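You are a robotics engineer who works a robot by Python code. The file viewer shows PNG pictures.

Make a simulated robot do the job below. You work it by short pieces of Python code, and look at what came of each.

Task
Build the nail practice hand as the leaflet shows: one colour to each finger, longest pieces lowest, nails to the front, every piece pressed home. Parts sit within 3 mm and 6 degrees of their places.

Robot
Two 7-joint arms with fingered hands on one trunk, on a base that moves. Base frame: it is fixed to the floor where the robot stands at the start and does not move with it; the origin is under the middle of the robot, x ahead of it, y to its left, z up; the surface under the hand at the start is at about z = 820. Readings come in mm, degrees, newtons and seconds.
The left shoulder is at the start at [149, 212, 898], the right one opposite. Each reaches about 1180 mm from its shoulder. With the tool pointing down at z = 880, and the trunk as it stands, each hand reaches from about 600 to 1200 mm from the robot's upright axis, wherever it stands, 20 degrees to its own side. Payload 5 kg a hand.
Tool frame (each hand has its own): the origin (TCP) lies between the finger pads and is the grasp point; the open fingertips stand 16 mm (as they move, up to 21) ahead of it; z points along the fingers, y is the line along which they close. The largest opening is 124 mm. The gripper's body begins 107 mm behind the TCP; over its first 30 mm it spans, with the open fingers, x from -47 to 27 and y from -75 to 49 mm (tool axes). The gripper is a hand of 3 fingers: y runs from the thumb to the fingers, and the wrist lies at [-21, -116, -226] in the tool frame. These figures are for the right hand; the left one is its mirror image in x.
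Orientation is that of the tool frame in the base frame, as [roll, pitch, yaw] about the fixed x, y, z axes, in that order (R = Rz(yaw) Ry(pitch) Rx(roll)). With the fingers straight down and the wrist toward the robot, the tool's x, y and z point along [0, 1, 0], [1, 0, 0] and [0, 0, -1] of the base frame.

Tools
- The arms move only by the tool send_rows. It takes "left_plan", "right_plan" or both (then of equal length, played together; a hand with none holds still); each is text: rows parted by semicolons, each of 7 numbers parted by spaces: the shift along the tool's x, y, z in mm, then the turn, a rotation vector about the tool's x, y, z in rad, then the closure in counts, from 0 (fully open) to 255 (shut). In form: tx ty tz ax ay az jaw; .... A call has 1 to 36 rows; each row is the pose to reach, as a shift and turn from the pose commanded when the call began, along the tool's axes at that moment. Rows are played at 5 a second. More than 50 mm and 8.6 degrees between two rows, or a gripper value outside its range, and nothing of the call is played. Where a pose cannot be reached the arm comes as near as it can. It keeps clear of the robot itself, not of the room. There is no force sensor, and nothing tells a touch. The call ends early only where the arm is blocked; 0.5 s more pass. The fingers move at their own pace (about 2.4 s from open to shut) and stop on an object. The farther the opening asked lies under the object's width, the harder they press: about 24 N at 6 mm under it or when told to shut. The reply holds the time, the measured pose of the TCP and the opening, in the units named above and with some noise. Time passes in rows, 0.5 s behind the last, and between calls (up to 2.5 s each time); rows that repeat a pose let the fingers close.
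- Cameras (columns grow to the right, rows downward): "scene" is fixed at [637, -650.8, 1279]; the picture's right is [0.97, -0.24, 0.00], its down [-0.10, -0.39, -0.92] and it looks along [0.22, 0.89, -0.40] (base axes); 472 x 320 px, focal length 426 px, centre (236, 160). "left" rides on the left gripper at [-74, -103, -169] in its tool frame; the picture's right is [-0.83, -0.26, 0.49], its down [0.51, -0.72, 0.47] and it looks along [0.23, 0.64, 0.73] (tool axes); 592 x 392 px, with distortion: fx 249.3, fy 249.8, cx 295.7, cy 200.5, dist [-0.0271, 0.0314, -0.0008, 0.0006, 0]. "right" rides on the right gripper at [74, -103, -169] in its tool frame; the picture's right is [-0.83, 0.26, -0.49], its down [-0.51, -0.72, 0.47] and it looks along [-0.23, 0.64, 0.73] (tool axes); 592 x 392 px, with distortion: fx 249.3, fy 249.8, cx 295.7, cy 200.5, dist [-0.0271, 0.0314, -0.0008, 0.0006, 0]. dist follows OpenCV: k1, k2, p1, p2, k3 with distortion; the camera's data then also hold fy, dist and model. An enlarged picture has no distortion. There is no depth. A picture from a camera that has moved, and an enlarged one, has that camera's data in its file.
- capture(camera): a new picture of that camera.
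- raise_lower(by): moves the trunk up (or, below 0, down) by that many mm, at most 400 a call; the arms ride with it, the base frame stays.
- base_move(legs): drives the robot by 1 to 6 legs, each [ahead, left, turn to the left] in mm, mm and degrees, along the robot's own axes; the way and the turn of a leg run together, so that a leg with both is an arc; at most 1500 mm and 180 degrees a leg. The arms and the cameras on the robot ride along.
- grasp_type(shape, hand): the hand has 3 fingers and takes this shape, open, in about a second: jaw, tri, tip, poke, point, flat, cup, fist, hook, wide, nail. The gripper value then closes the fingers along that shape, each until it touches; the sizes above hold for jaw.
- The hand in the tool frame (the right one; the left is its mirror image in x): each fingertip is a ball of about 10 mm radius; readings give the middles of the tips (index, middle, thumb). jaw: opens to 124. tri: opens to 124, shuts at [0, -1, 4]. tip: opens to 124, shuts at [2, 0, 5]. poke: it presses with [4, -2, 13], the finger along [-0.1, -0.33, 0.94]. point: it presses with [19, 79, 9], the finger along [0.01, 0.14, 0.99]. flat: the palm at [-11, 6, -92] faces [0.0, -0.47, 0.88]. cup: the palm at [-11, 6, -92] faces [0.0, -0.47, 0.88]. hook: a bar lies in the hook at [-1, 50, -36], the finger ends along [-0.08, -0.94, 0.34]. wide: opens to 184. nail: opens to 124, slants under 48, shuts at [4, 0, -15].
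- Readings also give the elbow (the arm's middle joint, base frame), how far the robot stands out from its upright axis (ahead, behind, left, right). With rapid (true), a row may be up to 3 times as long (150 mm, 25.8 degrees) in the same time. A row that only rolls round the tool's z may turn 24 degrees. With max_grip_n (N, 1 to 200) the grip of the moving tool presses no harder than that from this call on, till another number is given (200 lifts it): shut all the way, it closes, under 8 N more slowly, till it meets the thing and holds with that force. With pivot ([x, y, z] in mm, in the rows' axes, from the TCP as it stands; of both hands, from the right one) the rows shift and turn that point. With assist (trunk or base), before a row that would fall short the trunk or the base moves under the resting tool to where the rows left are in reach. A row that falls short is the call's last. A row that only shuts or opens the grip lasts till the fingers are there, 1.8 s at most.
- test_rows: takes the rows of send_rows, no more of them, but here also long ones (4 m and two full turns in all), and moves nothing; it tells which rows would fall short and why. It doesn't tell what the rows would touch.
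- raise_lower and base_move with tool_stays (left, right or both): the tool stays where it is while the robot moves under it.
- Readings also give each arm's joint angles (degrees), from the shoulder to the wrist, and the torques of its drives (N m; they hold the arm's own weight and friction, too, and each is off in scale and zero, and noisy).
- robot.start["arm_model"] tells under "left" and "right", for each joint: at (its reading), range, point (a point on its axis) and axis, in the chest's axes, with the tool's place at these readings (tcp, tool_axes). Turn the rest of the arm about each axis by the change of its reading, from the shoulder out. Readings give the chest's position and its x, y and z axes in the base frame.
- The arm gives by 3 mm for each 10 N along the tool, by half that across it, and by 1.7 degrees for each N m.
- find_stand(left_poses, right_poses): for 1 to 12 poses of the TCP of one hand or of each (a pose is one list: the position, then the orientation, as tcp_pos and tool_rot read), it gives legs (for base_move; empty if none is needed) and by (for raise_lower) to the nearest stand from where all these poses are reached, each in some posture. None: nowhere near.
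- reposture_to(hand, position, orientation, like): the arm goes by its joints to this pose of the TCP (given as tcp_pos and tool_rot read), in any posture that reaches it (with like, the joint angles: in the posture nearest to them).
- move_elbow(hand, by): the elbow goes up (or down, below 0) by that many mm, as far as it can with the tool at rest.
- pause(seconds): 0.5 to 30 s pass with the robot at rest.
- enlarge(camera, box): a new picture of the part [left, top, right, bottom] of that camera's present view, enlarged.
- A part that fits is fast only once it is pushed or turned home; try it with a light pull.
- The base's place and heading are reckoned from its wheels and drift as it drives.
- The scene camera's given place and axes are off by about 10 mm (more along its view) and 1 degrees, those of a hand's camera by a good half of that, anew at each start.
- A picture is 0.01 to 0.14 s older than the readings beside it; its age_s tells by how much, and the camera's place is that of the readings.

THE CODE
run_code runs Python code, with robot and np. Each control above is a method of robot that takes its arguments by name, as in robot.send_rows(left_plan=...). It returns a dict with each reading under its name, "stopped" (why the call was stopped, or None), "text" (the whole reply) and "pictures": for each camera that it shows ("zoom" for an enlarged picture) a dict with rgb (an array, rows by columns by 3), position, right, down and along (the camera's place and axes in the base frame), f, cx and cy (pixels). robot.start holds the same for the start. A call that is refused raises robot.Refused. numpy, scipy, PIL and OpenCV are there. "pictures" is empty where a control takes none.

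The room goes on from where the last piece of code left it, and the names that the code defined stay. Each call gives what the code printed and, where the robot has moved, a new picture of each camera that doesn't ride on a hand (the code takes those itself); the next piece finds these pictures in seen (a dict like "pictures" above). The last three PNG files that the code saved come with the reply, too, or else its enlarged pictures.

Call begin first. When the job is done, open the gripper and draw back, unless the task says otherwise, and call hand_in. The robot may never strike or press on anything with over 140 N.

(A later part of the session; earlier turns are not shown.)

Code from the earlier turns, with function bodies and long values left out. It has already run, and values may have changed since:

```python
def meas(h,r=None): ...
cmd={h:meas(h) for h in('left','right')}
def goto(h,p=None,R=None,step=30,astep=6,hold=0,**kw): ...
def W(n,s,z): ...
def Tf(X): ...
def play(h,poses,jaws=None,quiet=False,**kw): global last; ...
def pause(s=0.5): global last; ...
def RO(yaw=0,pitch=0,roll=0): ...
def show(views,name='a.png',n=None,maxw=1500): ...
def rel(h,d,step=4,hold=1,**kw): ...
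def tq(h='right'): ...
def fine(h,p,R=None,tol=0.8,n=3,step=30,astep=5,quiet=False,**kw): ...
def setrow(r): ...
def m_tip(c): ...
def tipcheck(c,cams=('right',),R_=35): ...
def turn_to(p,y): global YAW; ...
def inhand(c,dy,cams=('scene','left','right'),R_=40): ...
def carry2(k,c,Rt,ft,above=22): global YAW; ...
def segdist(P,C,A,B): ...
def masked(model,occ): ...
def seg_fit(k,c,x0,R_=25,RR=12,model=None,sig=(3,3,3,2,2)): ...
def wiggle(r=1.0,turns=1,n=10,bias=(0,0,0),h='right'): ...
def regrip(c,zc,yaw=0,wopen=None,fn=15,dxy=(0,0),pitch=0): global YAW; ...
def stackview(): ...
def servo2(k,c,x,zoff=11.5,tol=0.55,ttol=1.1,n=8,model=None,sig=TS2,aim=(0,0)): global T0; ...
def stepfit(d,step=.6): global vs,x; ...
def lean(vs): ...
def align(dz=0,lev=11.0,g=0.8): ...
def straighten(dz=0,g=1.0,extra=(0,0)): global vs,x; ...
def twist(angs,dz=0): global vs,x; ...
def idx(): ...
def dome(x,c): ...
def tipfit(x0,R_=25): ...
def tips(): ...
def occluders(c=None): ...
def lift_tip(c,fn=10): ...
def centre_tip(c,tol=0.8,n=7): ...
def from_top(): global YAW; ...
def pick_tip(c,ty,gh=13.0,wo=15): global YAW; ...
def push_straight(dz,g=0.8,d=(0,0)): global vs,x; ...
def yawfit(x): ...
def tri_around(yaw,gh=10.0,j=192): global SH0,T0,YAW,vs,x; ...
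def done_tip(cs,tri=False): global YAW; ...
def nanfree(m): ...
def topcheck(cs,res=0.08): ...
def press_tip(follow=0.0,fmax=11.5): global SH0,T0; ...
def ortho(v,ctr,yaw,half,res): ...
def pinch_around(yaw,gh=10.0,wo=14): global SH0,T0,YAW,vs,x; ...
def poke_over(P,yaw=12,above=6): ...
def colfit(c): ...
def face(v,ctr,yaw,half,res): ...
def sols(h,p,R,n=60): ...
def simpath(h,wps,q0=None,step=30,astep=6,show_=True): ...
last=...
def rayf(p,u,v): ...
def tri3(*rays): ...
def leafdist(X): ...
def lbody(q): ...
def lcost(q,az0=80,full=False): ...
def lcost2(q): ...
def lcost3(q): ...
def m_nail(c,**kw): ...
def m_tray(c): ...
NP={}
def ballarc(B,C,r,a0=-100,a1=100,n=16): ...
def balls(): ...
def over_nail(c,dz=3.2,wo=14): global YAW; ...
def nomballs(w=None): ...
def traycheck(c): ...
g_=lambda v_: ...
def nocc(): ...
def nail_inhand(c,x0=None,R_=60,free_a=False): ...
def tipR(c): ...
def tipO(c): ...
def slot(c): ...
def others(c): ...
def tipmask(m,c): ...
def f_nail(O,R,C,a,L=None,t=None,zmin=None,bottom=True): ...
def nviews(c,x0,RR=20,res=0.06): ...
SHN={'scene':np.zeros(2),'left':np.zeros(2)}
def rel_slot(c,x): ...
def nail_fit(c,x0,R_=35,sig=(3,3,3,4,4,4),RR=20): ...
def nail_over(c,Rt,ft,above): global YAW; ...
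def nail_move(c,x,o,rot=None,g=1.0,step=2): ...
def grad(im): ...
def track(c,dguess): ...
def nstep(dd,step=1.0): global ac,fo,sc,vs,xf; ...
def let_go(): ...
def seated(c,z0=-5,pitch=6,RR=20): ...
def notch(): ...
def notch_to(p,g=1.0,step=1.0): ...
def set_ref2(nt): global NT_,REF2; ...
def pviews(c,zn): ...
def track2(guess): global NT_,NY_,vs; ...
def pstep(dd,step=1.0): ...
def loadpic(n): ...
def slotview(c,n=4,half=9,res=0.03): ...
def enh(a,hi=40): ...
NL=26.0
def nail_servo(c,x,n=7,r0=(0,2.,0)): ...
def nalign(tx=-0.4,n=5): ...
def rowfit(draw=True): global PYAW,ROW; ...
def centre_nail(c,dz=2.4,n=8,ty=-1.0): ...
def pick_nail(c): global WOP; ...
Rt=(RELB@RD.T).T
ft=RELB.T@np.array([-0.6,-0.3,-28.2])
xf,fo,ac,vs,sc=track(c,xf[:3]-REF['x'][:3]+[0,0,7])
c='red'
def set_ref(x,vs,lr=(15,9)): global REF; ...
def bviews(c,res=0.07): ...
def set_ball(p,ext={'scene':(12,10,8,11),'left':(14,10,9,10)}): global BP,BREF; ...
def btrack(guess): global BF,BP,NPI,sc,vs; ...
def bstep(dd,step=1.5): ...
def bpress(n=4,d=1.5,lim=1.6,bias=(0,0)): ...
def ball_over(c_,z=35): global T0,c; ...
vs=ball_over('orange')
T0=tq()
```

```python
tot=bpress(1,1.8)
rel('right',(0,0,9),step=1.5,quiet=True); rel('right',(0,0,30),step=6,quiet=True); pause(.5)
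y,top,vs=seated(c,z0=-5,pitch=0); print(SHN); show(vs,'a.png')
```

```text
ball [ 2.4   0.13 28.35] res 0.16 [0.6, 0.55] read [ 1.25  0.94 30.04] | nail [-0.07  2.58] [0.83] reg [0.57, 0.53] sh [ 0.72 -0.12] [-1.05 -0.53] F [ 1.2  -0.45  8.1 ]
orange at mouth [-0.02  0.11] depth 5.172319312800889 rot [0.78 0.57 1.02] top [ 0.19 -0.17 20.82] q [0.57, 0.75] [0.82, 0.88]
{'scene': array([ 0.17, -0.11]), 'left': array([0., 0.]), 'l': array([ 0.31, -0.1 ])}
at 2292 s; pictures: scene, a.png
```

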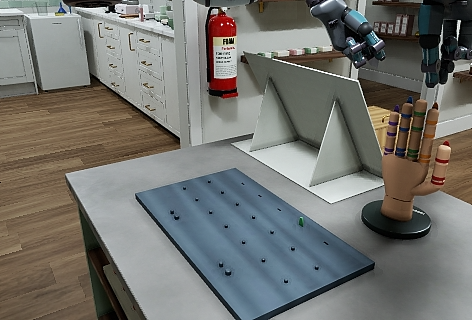

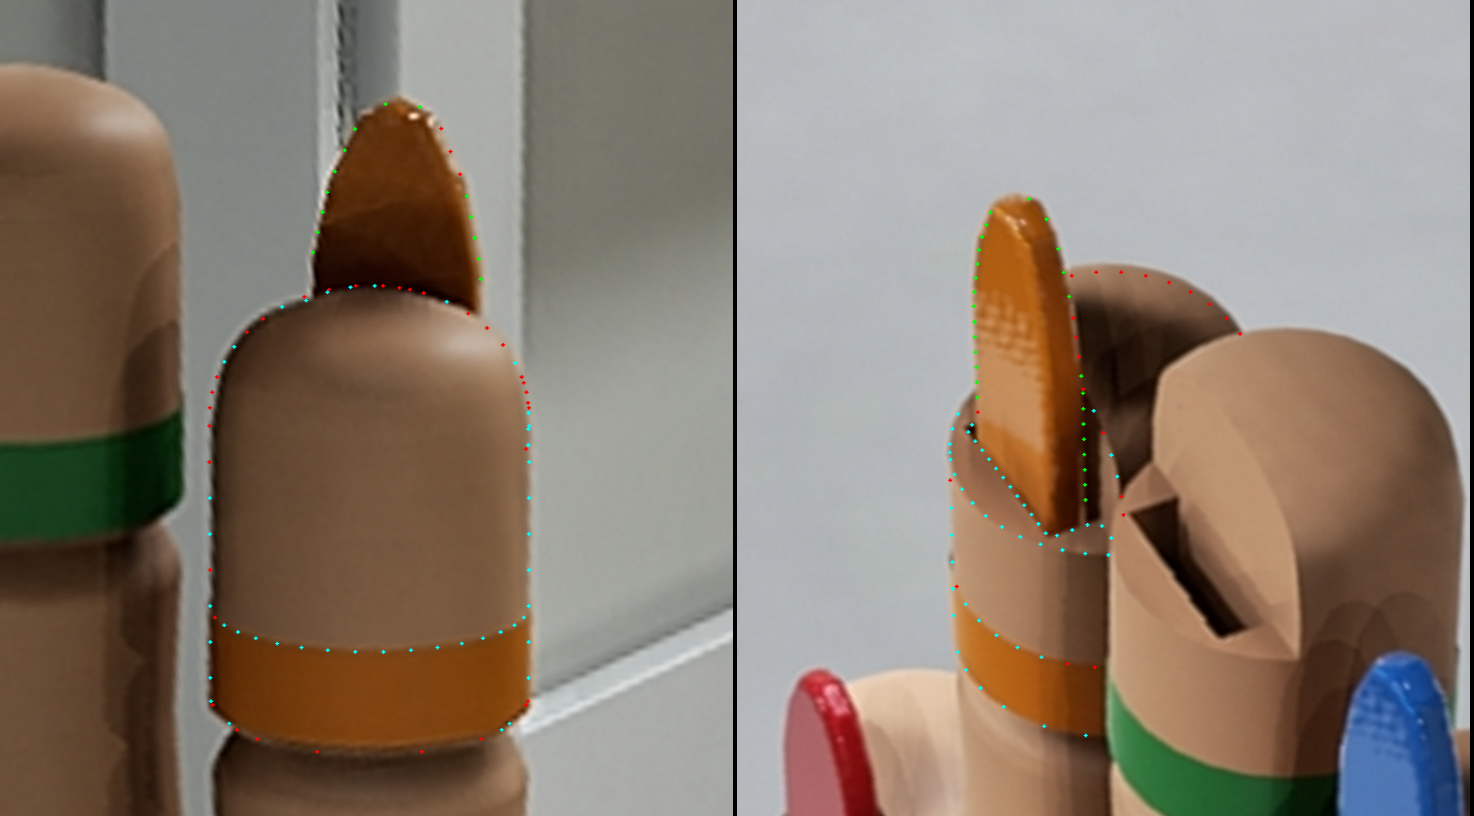

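```python
rel('right',(0,0,15),step=10,quiet=True)
goto('right',W(950,-380,1135),RO(-4),step=20,astep=4,quiet=True)
c='green'; WOP=14; RN=RO(-8,-3,0)
goto('right',W(880,-290,1060),RN,step=25,astep=4,quiet=True)
NP[c]=np.array(NP[c])+[-1.3,0.8,0.1]
over_nail(c,dz=2.0)
e,q,vs=traycheck(c); show(vs,'a.png')
```

```text
nail [ 0.89 -0.34 -0.73] [0.48, 0.8] ball q [0.79, 0.62] [ 0.2 -0.   1.3  0.1] top from pinch (tool) [ 0.72 -0.52 -0.41]
at 2306 s; pictures: scene, a.png
```

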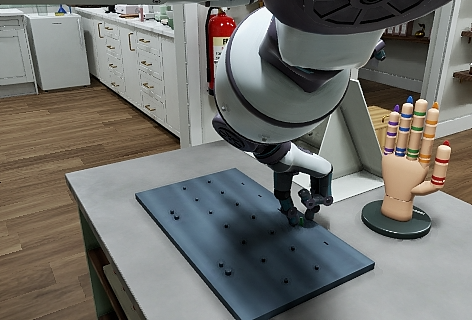

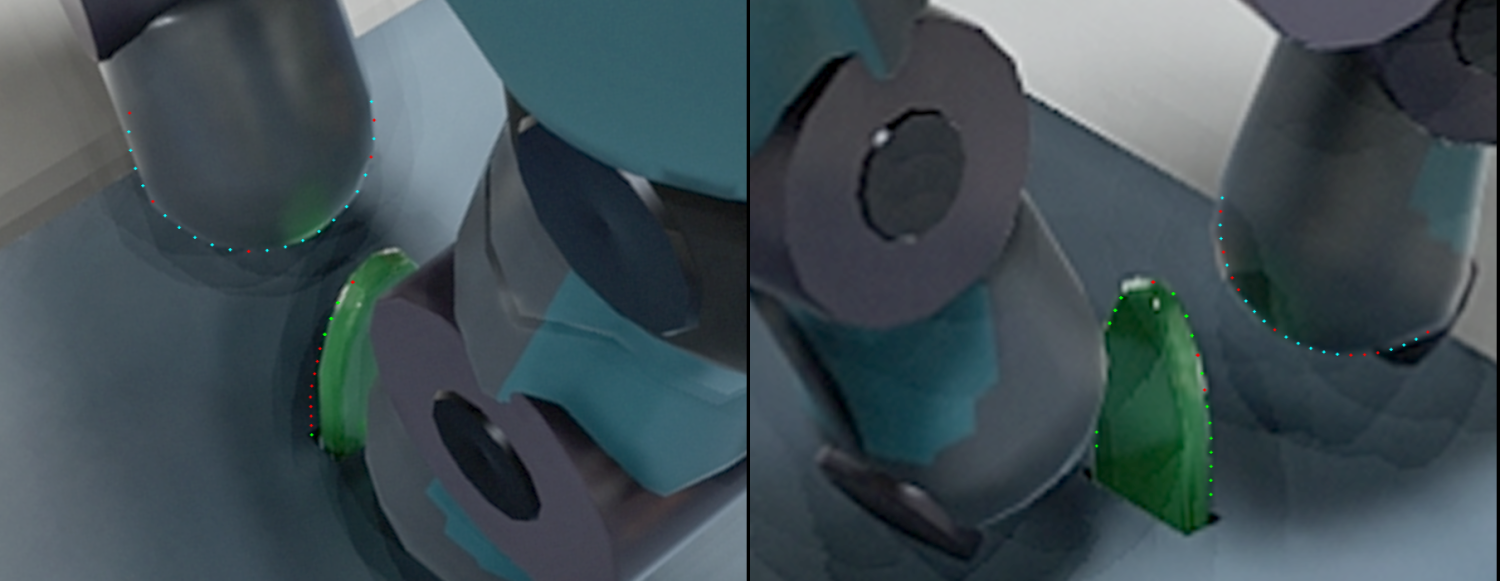

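```python
rel('right',(0.6,0.8,-1.0),step=1,quiet=True); pause(.5)
e,q,vs=traycheck(c); show(vs,'a.png')
```

```text
nail [ 1.04 -0.06 -0.96] [0.45, 0.88] ball q [0.79, 0.62] [-1.  -0.4  1.4 -0. ] top from pinch (tool) [-0.57  0.12 -1.45]
at 2307 s; pictures: scene, a.png
```

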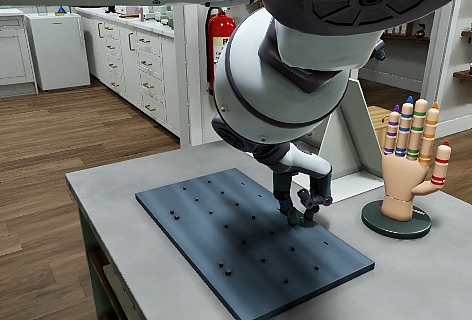

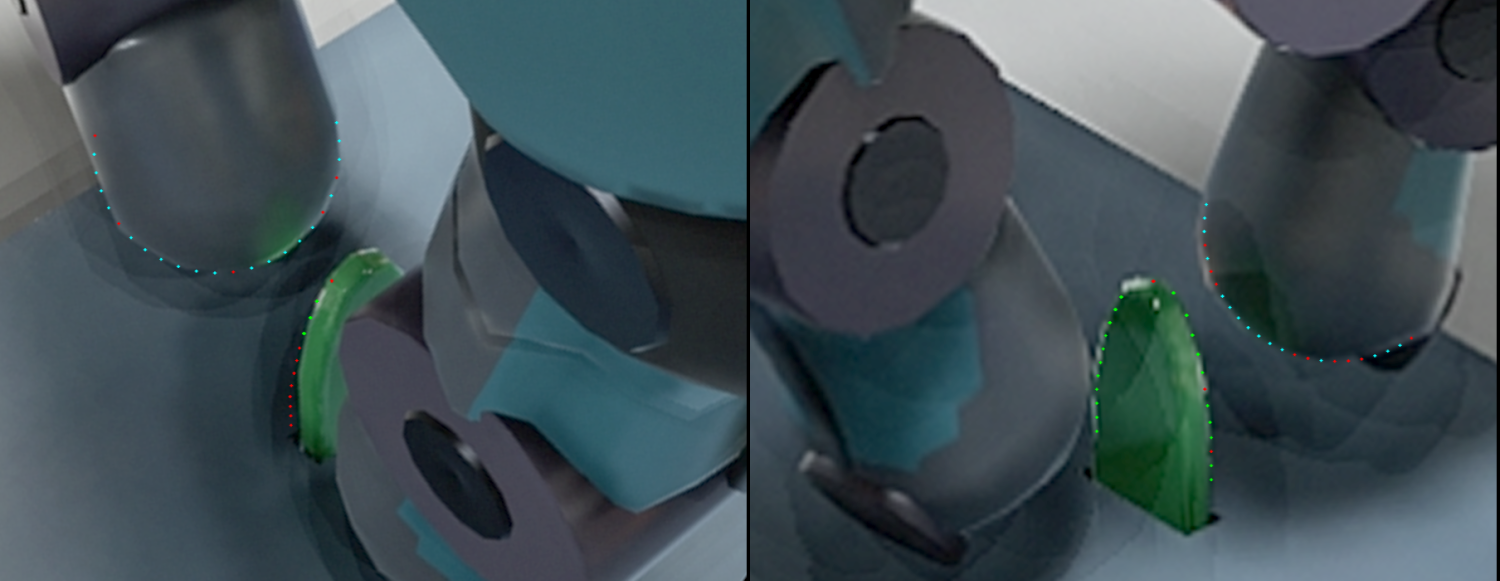

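```python
rel('right',(1.2,-0.2,0),step=1,quiet=True); pause(.5)
e,q,vs=traycheck(c); show(vs,'b.png')
assert abs(e[0])<1.6 and -2.6<e[1]<0.8 and -2.8<e[2]<-0.7, e
pick_nail(c)
```

```text
nail [ 0.36  0.6  -0.91] [0.52, 0.95] ball q [0.71, 0.58] [ 0.5 -0.7  2.3  0. ] top from pinch (tool) [-0.31 -0.7  -1.34]
w 0.0
at 2314 s; pictures: scene, b.png, a.png
```

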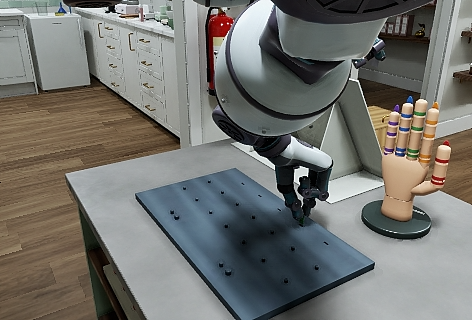

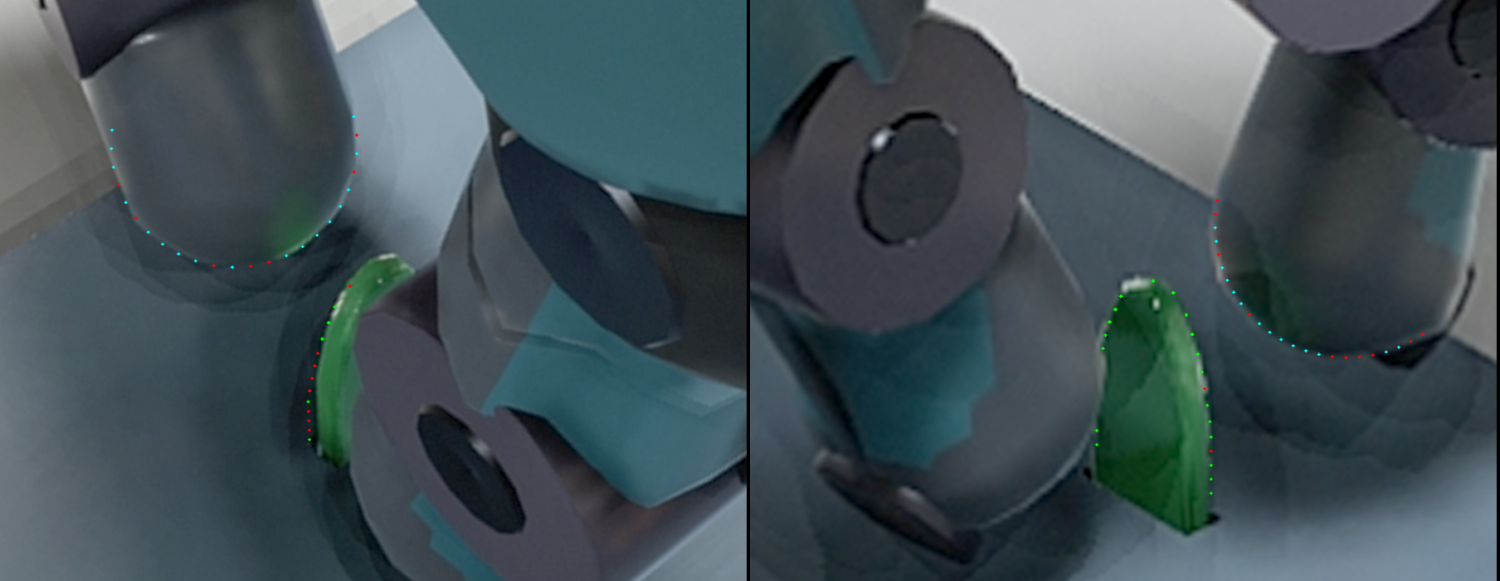

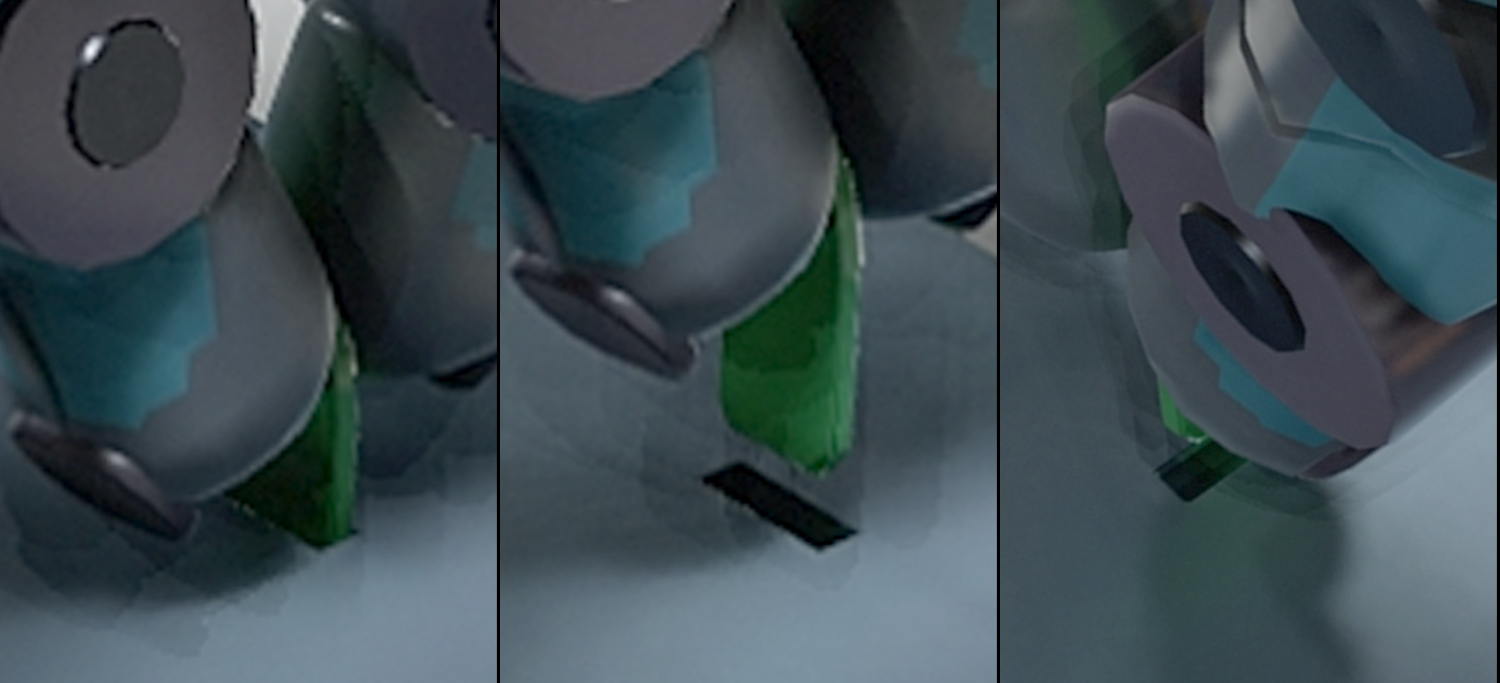

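```python
rel('right',(0,0,15),step=5,quiet=True)
x0=nail_over(c,Rt,ft,above=22); x0[3]=4
x,vs,q,qs=nail_fit(c,x0,R_=70,sig=(4,4,4,6,6,8)); show(vs,'a.png')
```

```text
nail-slot [ 2.09 -1.43 22.6 ] rot [ 1.09  6.27 -3.4 ] sd [0.03 0.06 0.04 0.3  0.45 0.45] q [0.62, 0.64] [0.74, 0.79] sh [ 0.23 -0.04] [ 0.56 -0.33]
at 2323 s; pictures: scene, a.png
```

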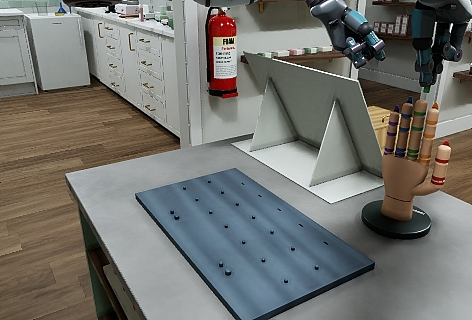

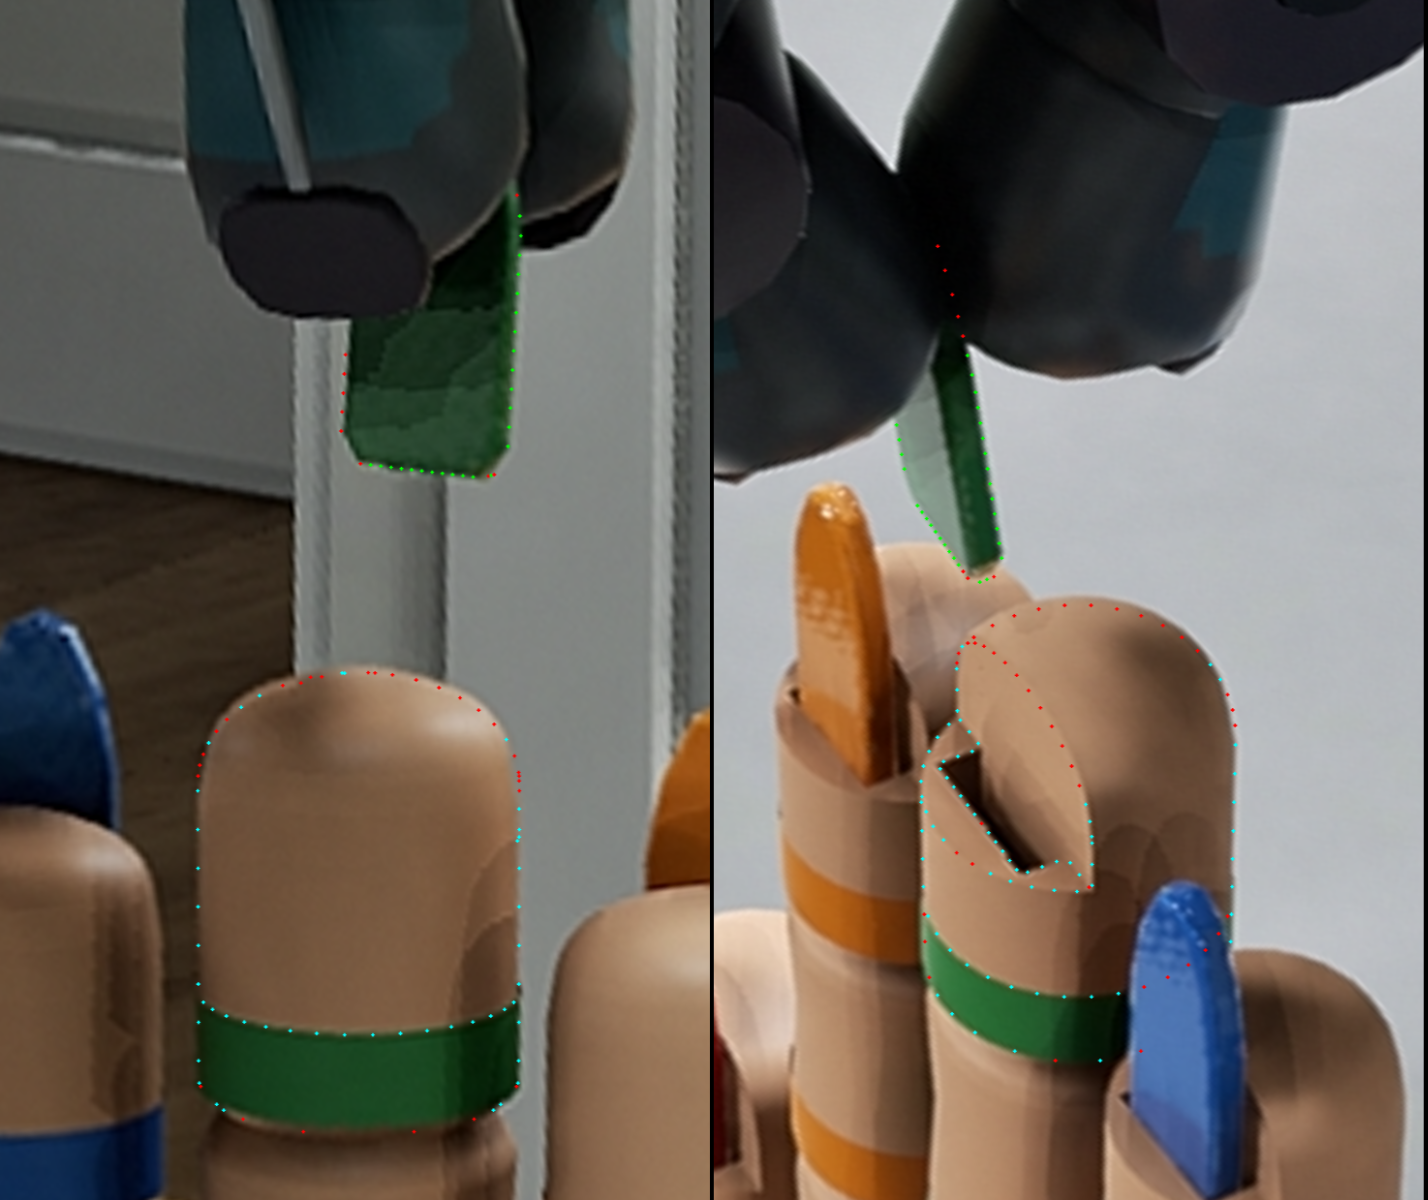

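```python
x,ok=nail_servo(c,x,r0=(0,4.5,0)); print(ok); show(vs,'a.png')
assert ok
GD=NL-2.2; set_ref(x,vs); T0=tq(); xf=x.copy()
nstep([0,0,-5.5],step=1.5); nstep([0.3-fo[0],-0.6*fo[1],2.8-fo[2]],step=1.5); print(nalign(-0.3)); show([v['rgb'] for v in vs],'b.png')
```

```text
nail-slot [ 0.95 -0.06 12.62] rot [-0.1   4.34 -1.55] sd [0.03 0.06 0.03 0.36 0.43 0.59] q [0.58, 0.73] [0.88, 0.78] sh [ 0.24 -0.06] [ 0.42 -0.32]
nail-slot [ 0.71 -0.67 13.78] rot [-0.78  4.64  1.13] sd [0.03 0.06 0.03 0.3  0.46 0.5 ] q [0.55, 0.71] [0.75, 0.67] sh [ 0.2  -0.05] [ 0.43 -0.27]
nail-slot [ 1.37  0.23 12.82] rot [-0.54  5.22  1.77] sd [0.04 0.07 0.03 0.4  0.46 0.58] q [0.57, 0.74] [0.69, 0.68] sh [ 0.23 -0.06] [ 0.36 -0.13]
nail-slot [-0.13 -0.   13.08] rot [-0.02  3.85 -1.43] sd [0.03 0.06 0.03 0.31 0.44 0.52] q [0.55, 0.73] [0.91, 0.63] sh [ 0.23 -0.06] [ 0.35 -0.13]
True
free foot [-0.54  1.19  6.44] res 0.07 match [0.82, 0.84] | swing [-0.71 -0.83  0.99 -0.29] foot [-0.18  0.87  6.71] [0.73] reg [0.57, 0.73] sh [ 0.23 -0.07] F [-1.06 -0.    0.04]
free foot [ 1.06 -0.15  3.12] res 0.09 match [0.81, 0.79] | swing [-0.1  -0.1   2.75  0.14] foot [ 1.1  -0.27  2.98] [0.71] reg [0.53, 0.74] sh [ 0.24 -0.1 ] F [ 0.8   0.75 -0.51]
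free foot [-0.37 -0.28  2.98] res 0.1 match [0.82, 0.8] | swing [-0.35 -0.29  2.69  0.04] foot [-0.25 -0.5   2.94] [0.69] reg [0.57, 0.69] sh [ 0.25 -0.11] F [0.23 0.   0.23]
True
at 2333 s; pictures: scene, a.png, b.png
```

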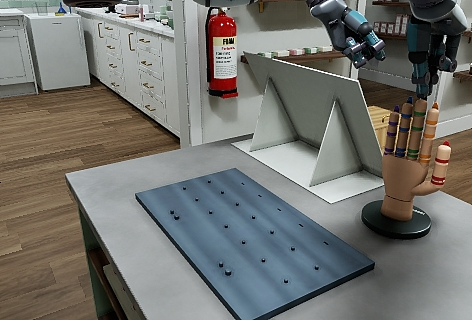

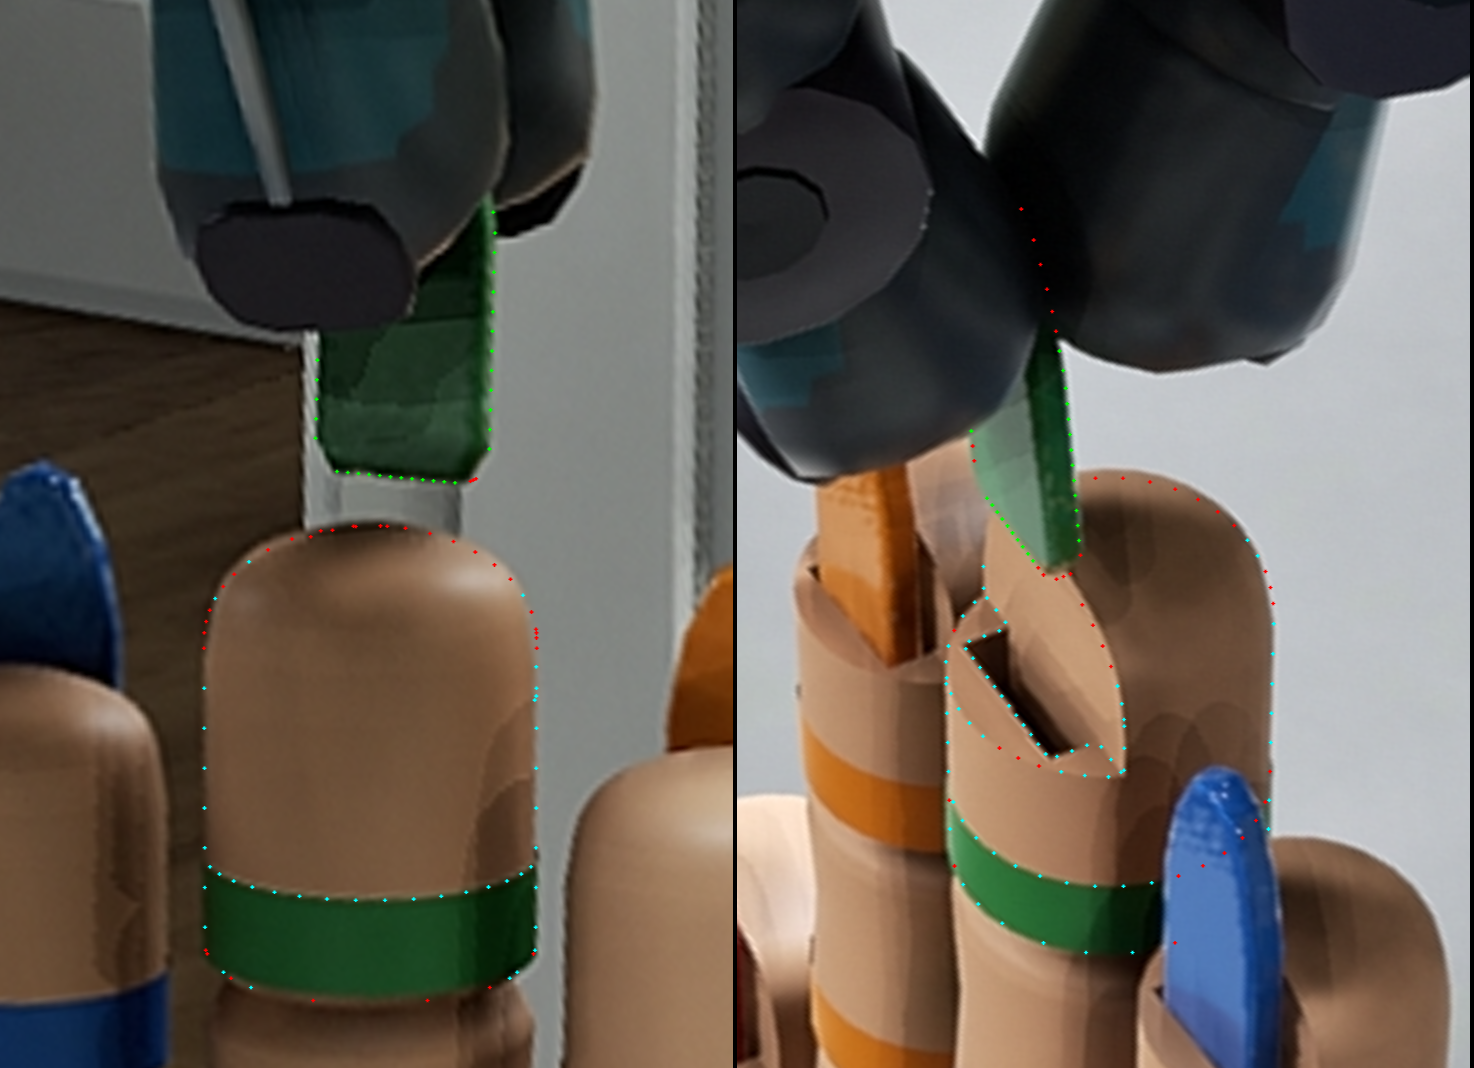

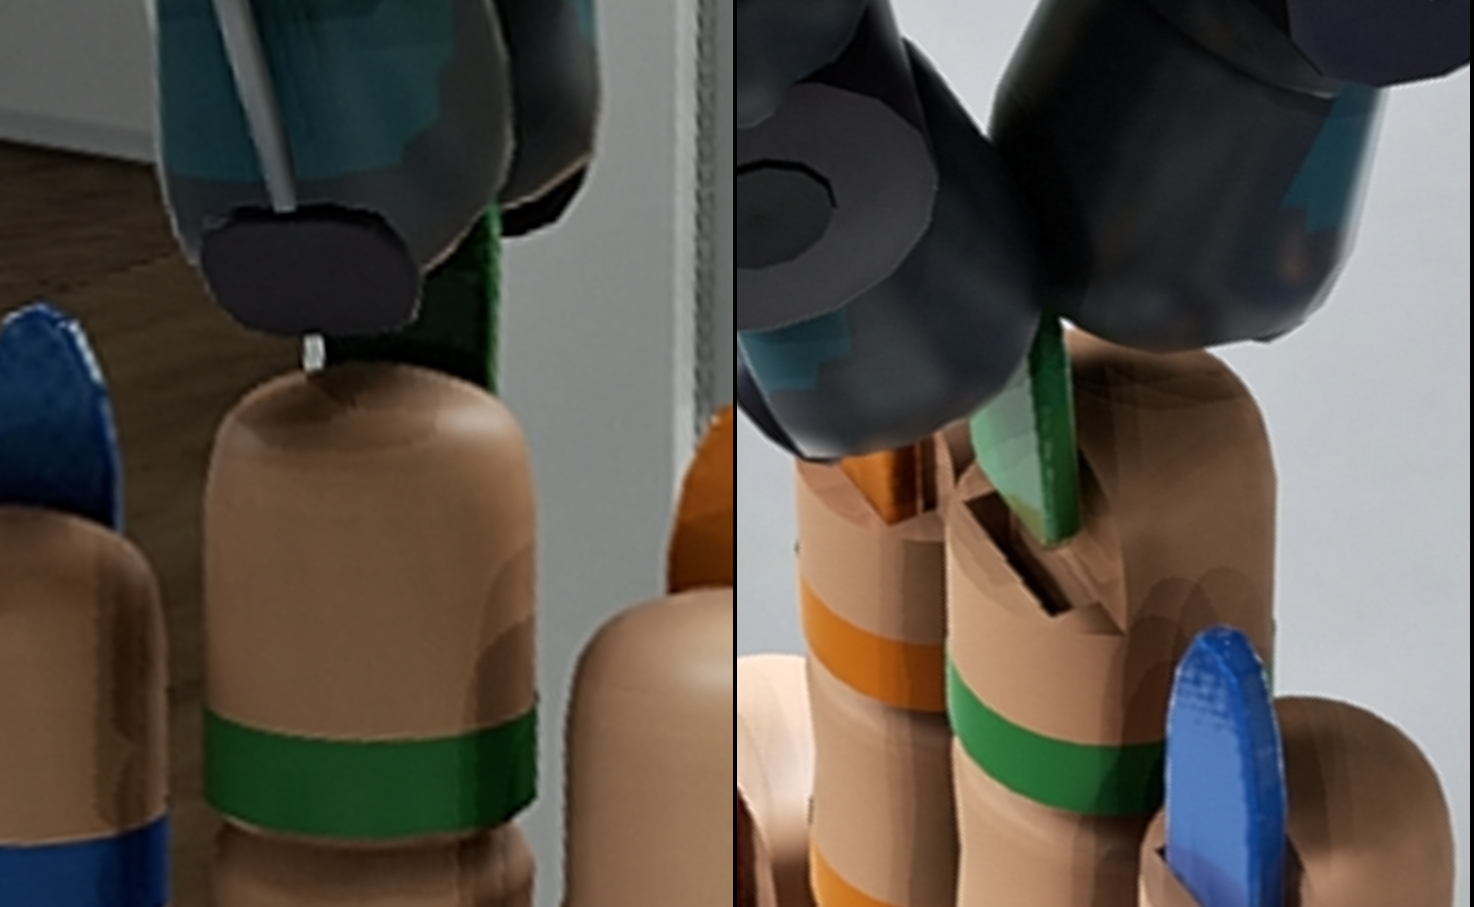

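```python
nstep([0,0.2,-1.8]); print(nalign(-0.3)); nstep([0,0,-1.5]); nstep([0,0,-1.5]); show([v['rgb'] for v in vs],'a.png')
```

```text
free foot [-0.85  0.5   0.99] res 0.12 match [0.8, 0.78] | swing [-1.1  -0.93  3.68 -0.08] foot [-0.44 -0.05  1.06] [0.84] reg [0.56, 0.69] sh [ 0.18 -0.04] F [-0.4   0.45 -0.22]
free foot [-0.87  0.45  1.  ] res 0.13 match [0.81, 0.78] | swing [-1.2  -0.99  3.5  -0.13] foot [-0.44 -0.13  1.11] [0.67] reg [0.59, 0.73] sh [ 0.19 -0.04] F [-0.35  0.35  0.19]
free foot [-0.86 -0.92  0.92] res 0.12 match [0.81, 0.76] | swing [-0.6  -0.85  2.32  0.01] foot [-0.5  -1.22  0.89] [0.72] reg [0.6, 0.7] sh [ 0.22 -0.05] F [ 0.13 -0.25  0.24]
free foot [-0.3  -0.32  0.94] res 0.09 match [0.81, 0.77] | swing [-0.42 -0.1   2.83 -0.01] foot [-0.25 -0.57  0.95] [0.74] reg [0.64, 0.71] sh [ 0.26 -0.11] F [ 1.2   1.28 -0.7 ]
True
free foot [-0.24  0.31 -0.36] res 0.14 match [0.79, 0.76] | swing [ 0.   -0.14  2.79 -0.06] foot [-0.18  0.24 -0.31] [0.76] reg [0.59, 0.68] sh [ 0.25 -0.09] F [-0.08  0.24 -0.04]
free foot [ 0.21  0.48 -1.71] res 0.18 match [0.81, 0.71] | swing [ 0.18  1.02  1.7  -0.01] foot [-0.22  0.5  -1.67] [0.75] reg [0.67, 0.67] sh [ 0.32 -0.16] F [0.   1.15 0.59]
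at 2340 s; pictures: scene, a.png
```

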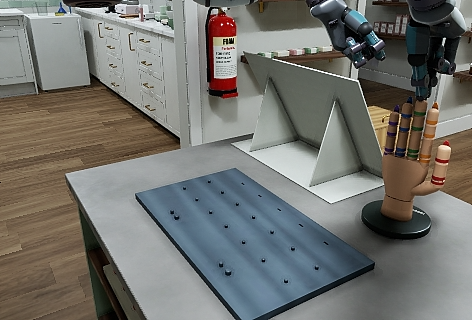

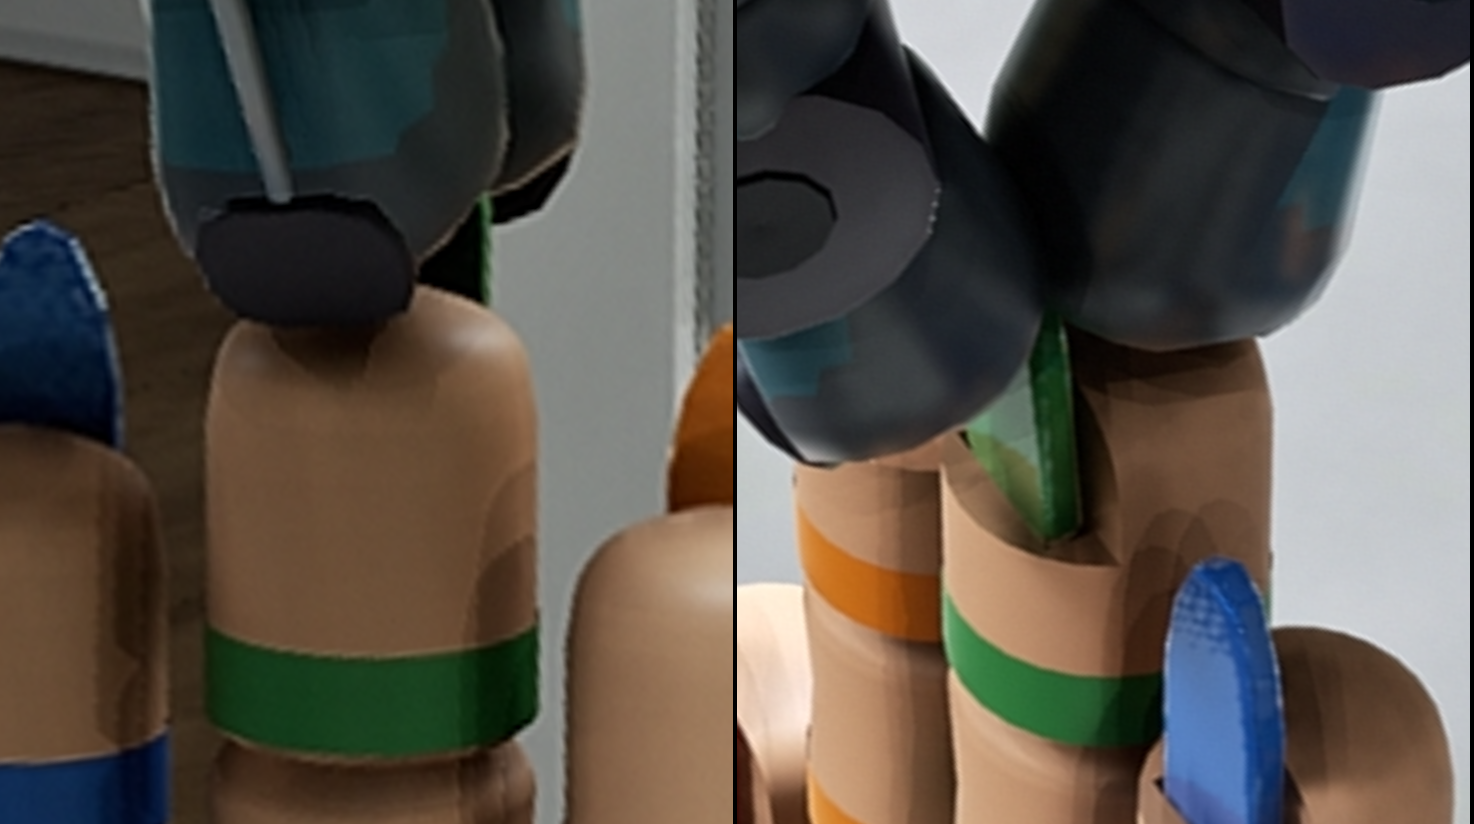

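```python
nstep([-0.4,-0.2,-1.5]); nstep([0,0,-1.3]); show([v['rgb'] for v in vs],'a.png')
```

```text
free foot [-0.48 -0.4  -2.72] res 0.17 match [0.78, 0.69] | swing [0.17 0.64 2.82 0.  ] foot [-0.74 -0.41 -2.7 ] [0.61] reg [0.62, 0.72] sh [ 1.01 -0.32] F [-0.3  -0.28  0.59]
free foot [-0.76 -0.45 -3.41] res 0.19 match [0.74, 0.69] | swing [0.09 0.07 2.6  0.  ] foot [-0.78 -0.49 -3.42] [0.52] reg [0.66, 0.67] sh [ 0.67 -0.34] F [-1.32 -0.34  2.95]
at 2343 s; pictures: scene, a.png
```

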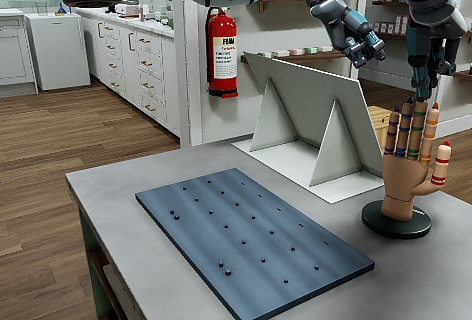

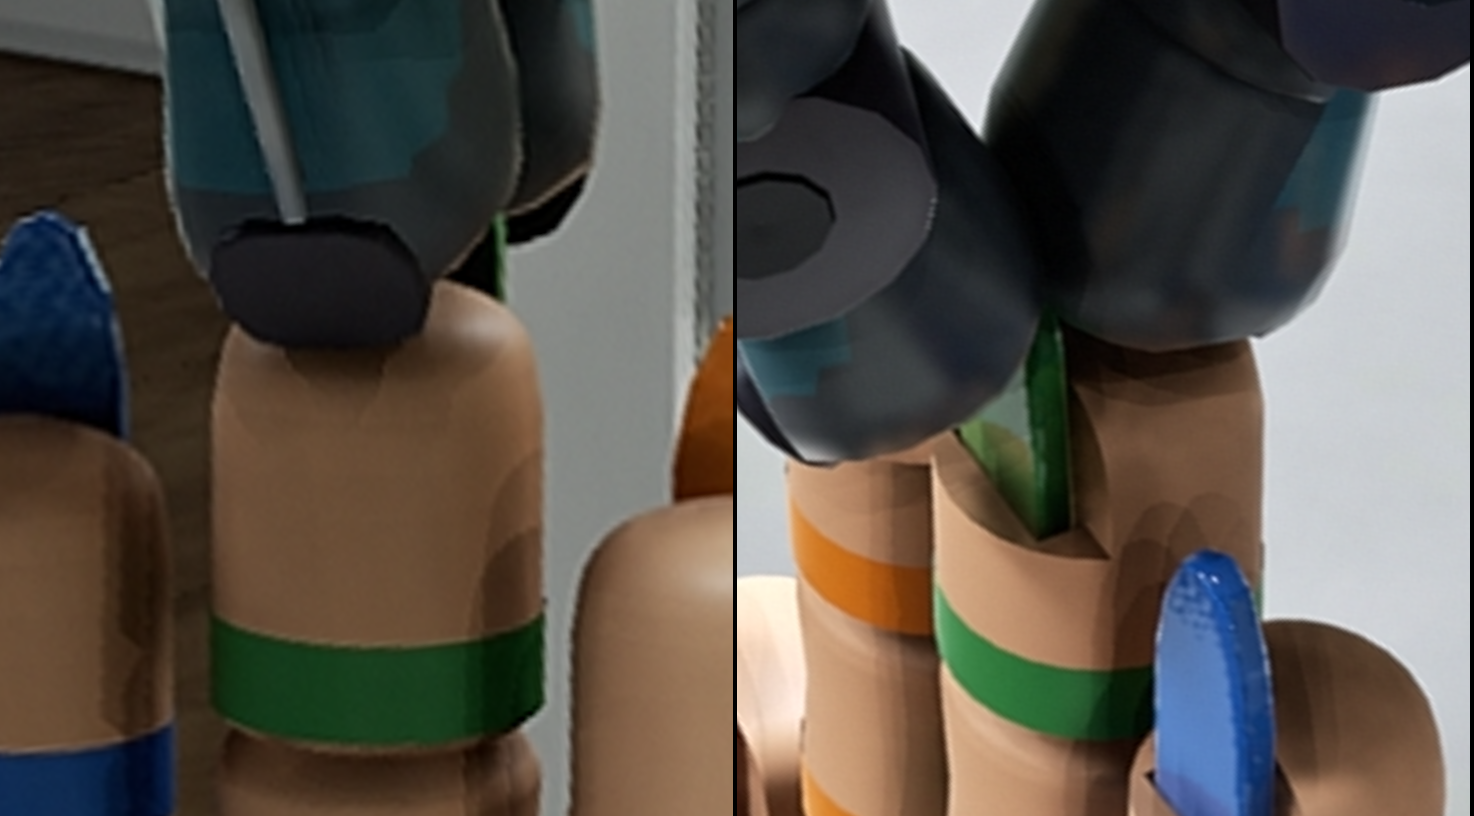

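```python
nstep([-0.5,0.3,1.2])
play('right',[cmd['right']]*4,[250,246,245,245],quiet=True); pause(.5)
play('right',[cmd['right']]*4,[240,233,226,226],quiet=True,max_grip_n=200); pause(.5); print('w',last['right_grip_width'],last['right_fingertips'])
rel('right',(0,0,8),step=1.5,quiet=True); pause(.5)
p=tipR(c).T@(idx()-slot(c))+[1,0.5,-0.8]; print(p); T0=tq(); vs=set_ball(p); btrack(BP); show(vs,'a.png')
```

```text
free foot [-0.71 -0.37 -3.13] res 0.15 match [0.76, 0.7] | swing [ 0.06  0.06  2.22 -0.01] foot [-0.74 -0.41 -3.12] [0.48] reg [0.58, 0.68] sh [ 0.41 -0.3 ] F [0.72 0.59 0.21]
w 14.8 [[2.3, 16.9, 4.0], [-12.8, -4.7, -56.2], [0.3, -17.9, 3.4]]
[18.54 -0.35 30.58]
ball [18.55 -0.37 30.58] res 0.01 [0.94, 0.98] read [17.54 -0.85 31.38] | nail [0.1  3.38] [0.67] reg [0.58, 0.69] sh [ 0.27 -0.06] [ 0.35 -0.31] F [0. 0. 0.]
at 2350 s; pictures: scene, a.png
```

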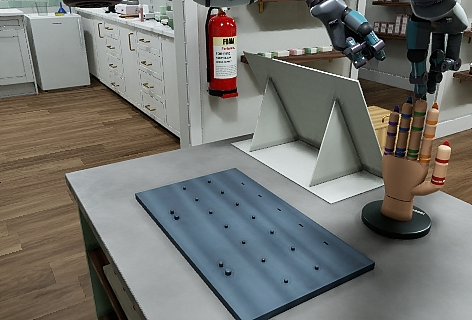

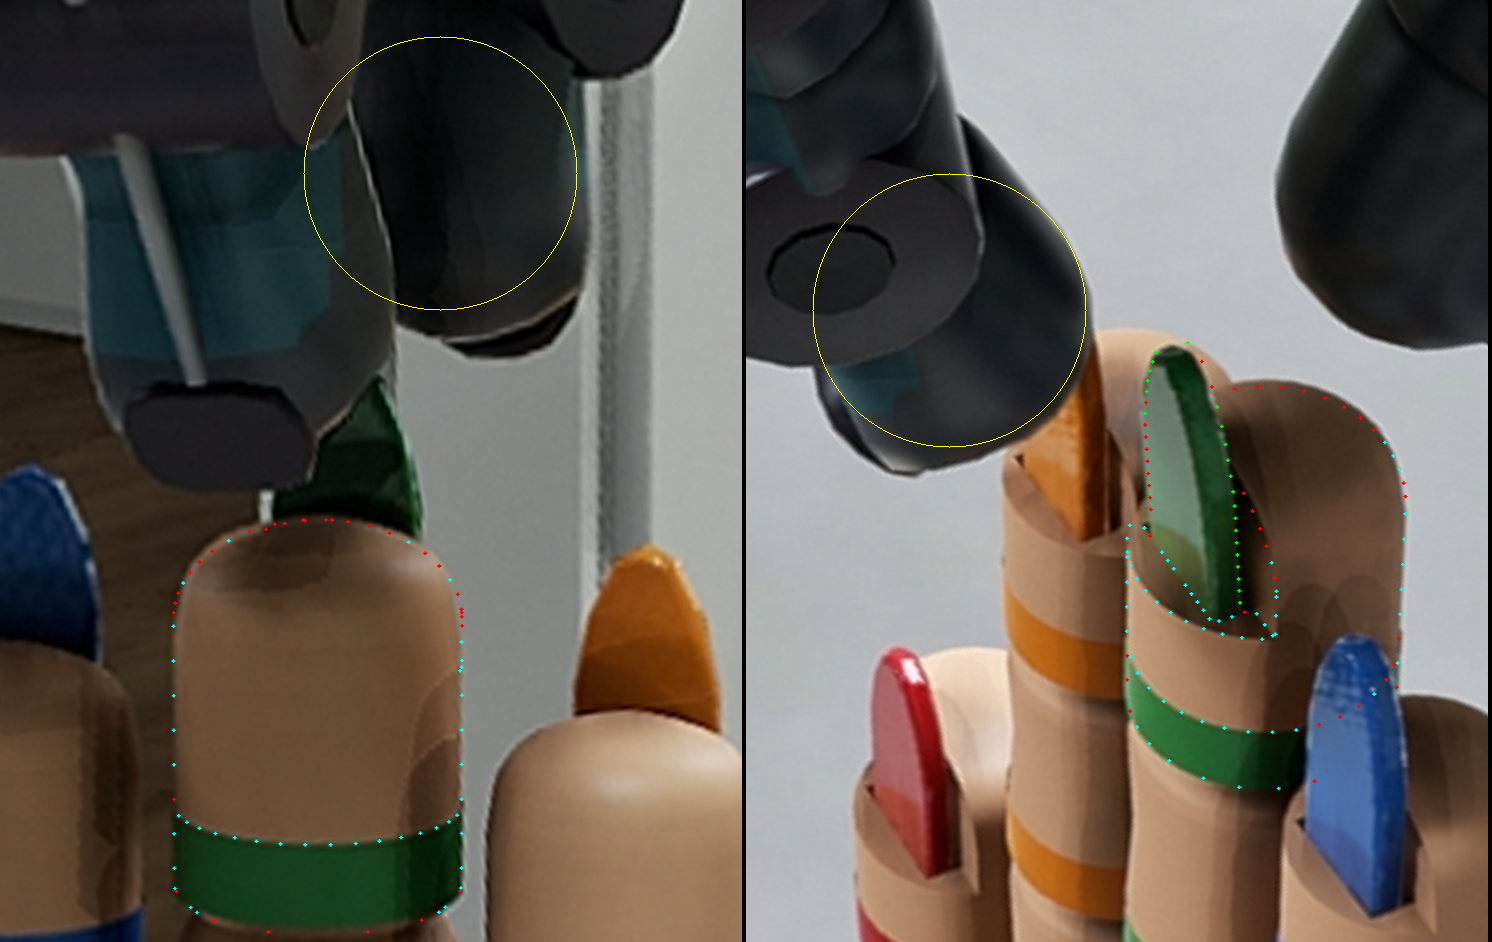

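```python
vs=set_ball([18.7,-0.7,28.3]); bstep([-8,0.5,0],step=2); bstep([6.2-BP[0],-0.6*BP[1],0.6*(28.4-BP[2])],step=1.0); show(vs,'a.png')
```

```text
ball [10.03  0.56 27.4 ] res 0.07 [0.65, 0.57] read [ 8.78 -0.39 29.98] | nail [-0.02  3.25] [0.58] reg [0.61, 0.68] sh [ 0.29 -0.06] [ 0.33 -0.31] F [-1.93 -0.97  1.09]
ball [ 6.18  0.48 28.45] res 0.13 [0.63, 0.53] read [ 4.17 -0.25 31.48] | nail [ 0.22 -4.58] [0.84] reg [0.58, 0.74] sh [ 0.26 -0.04] [ 0.4  -0.36] F [-1.4  -0.47  0.86]
at 2353 s; pictures: scene, a.png
```

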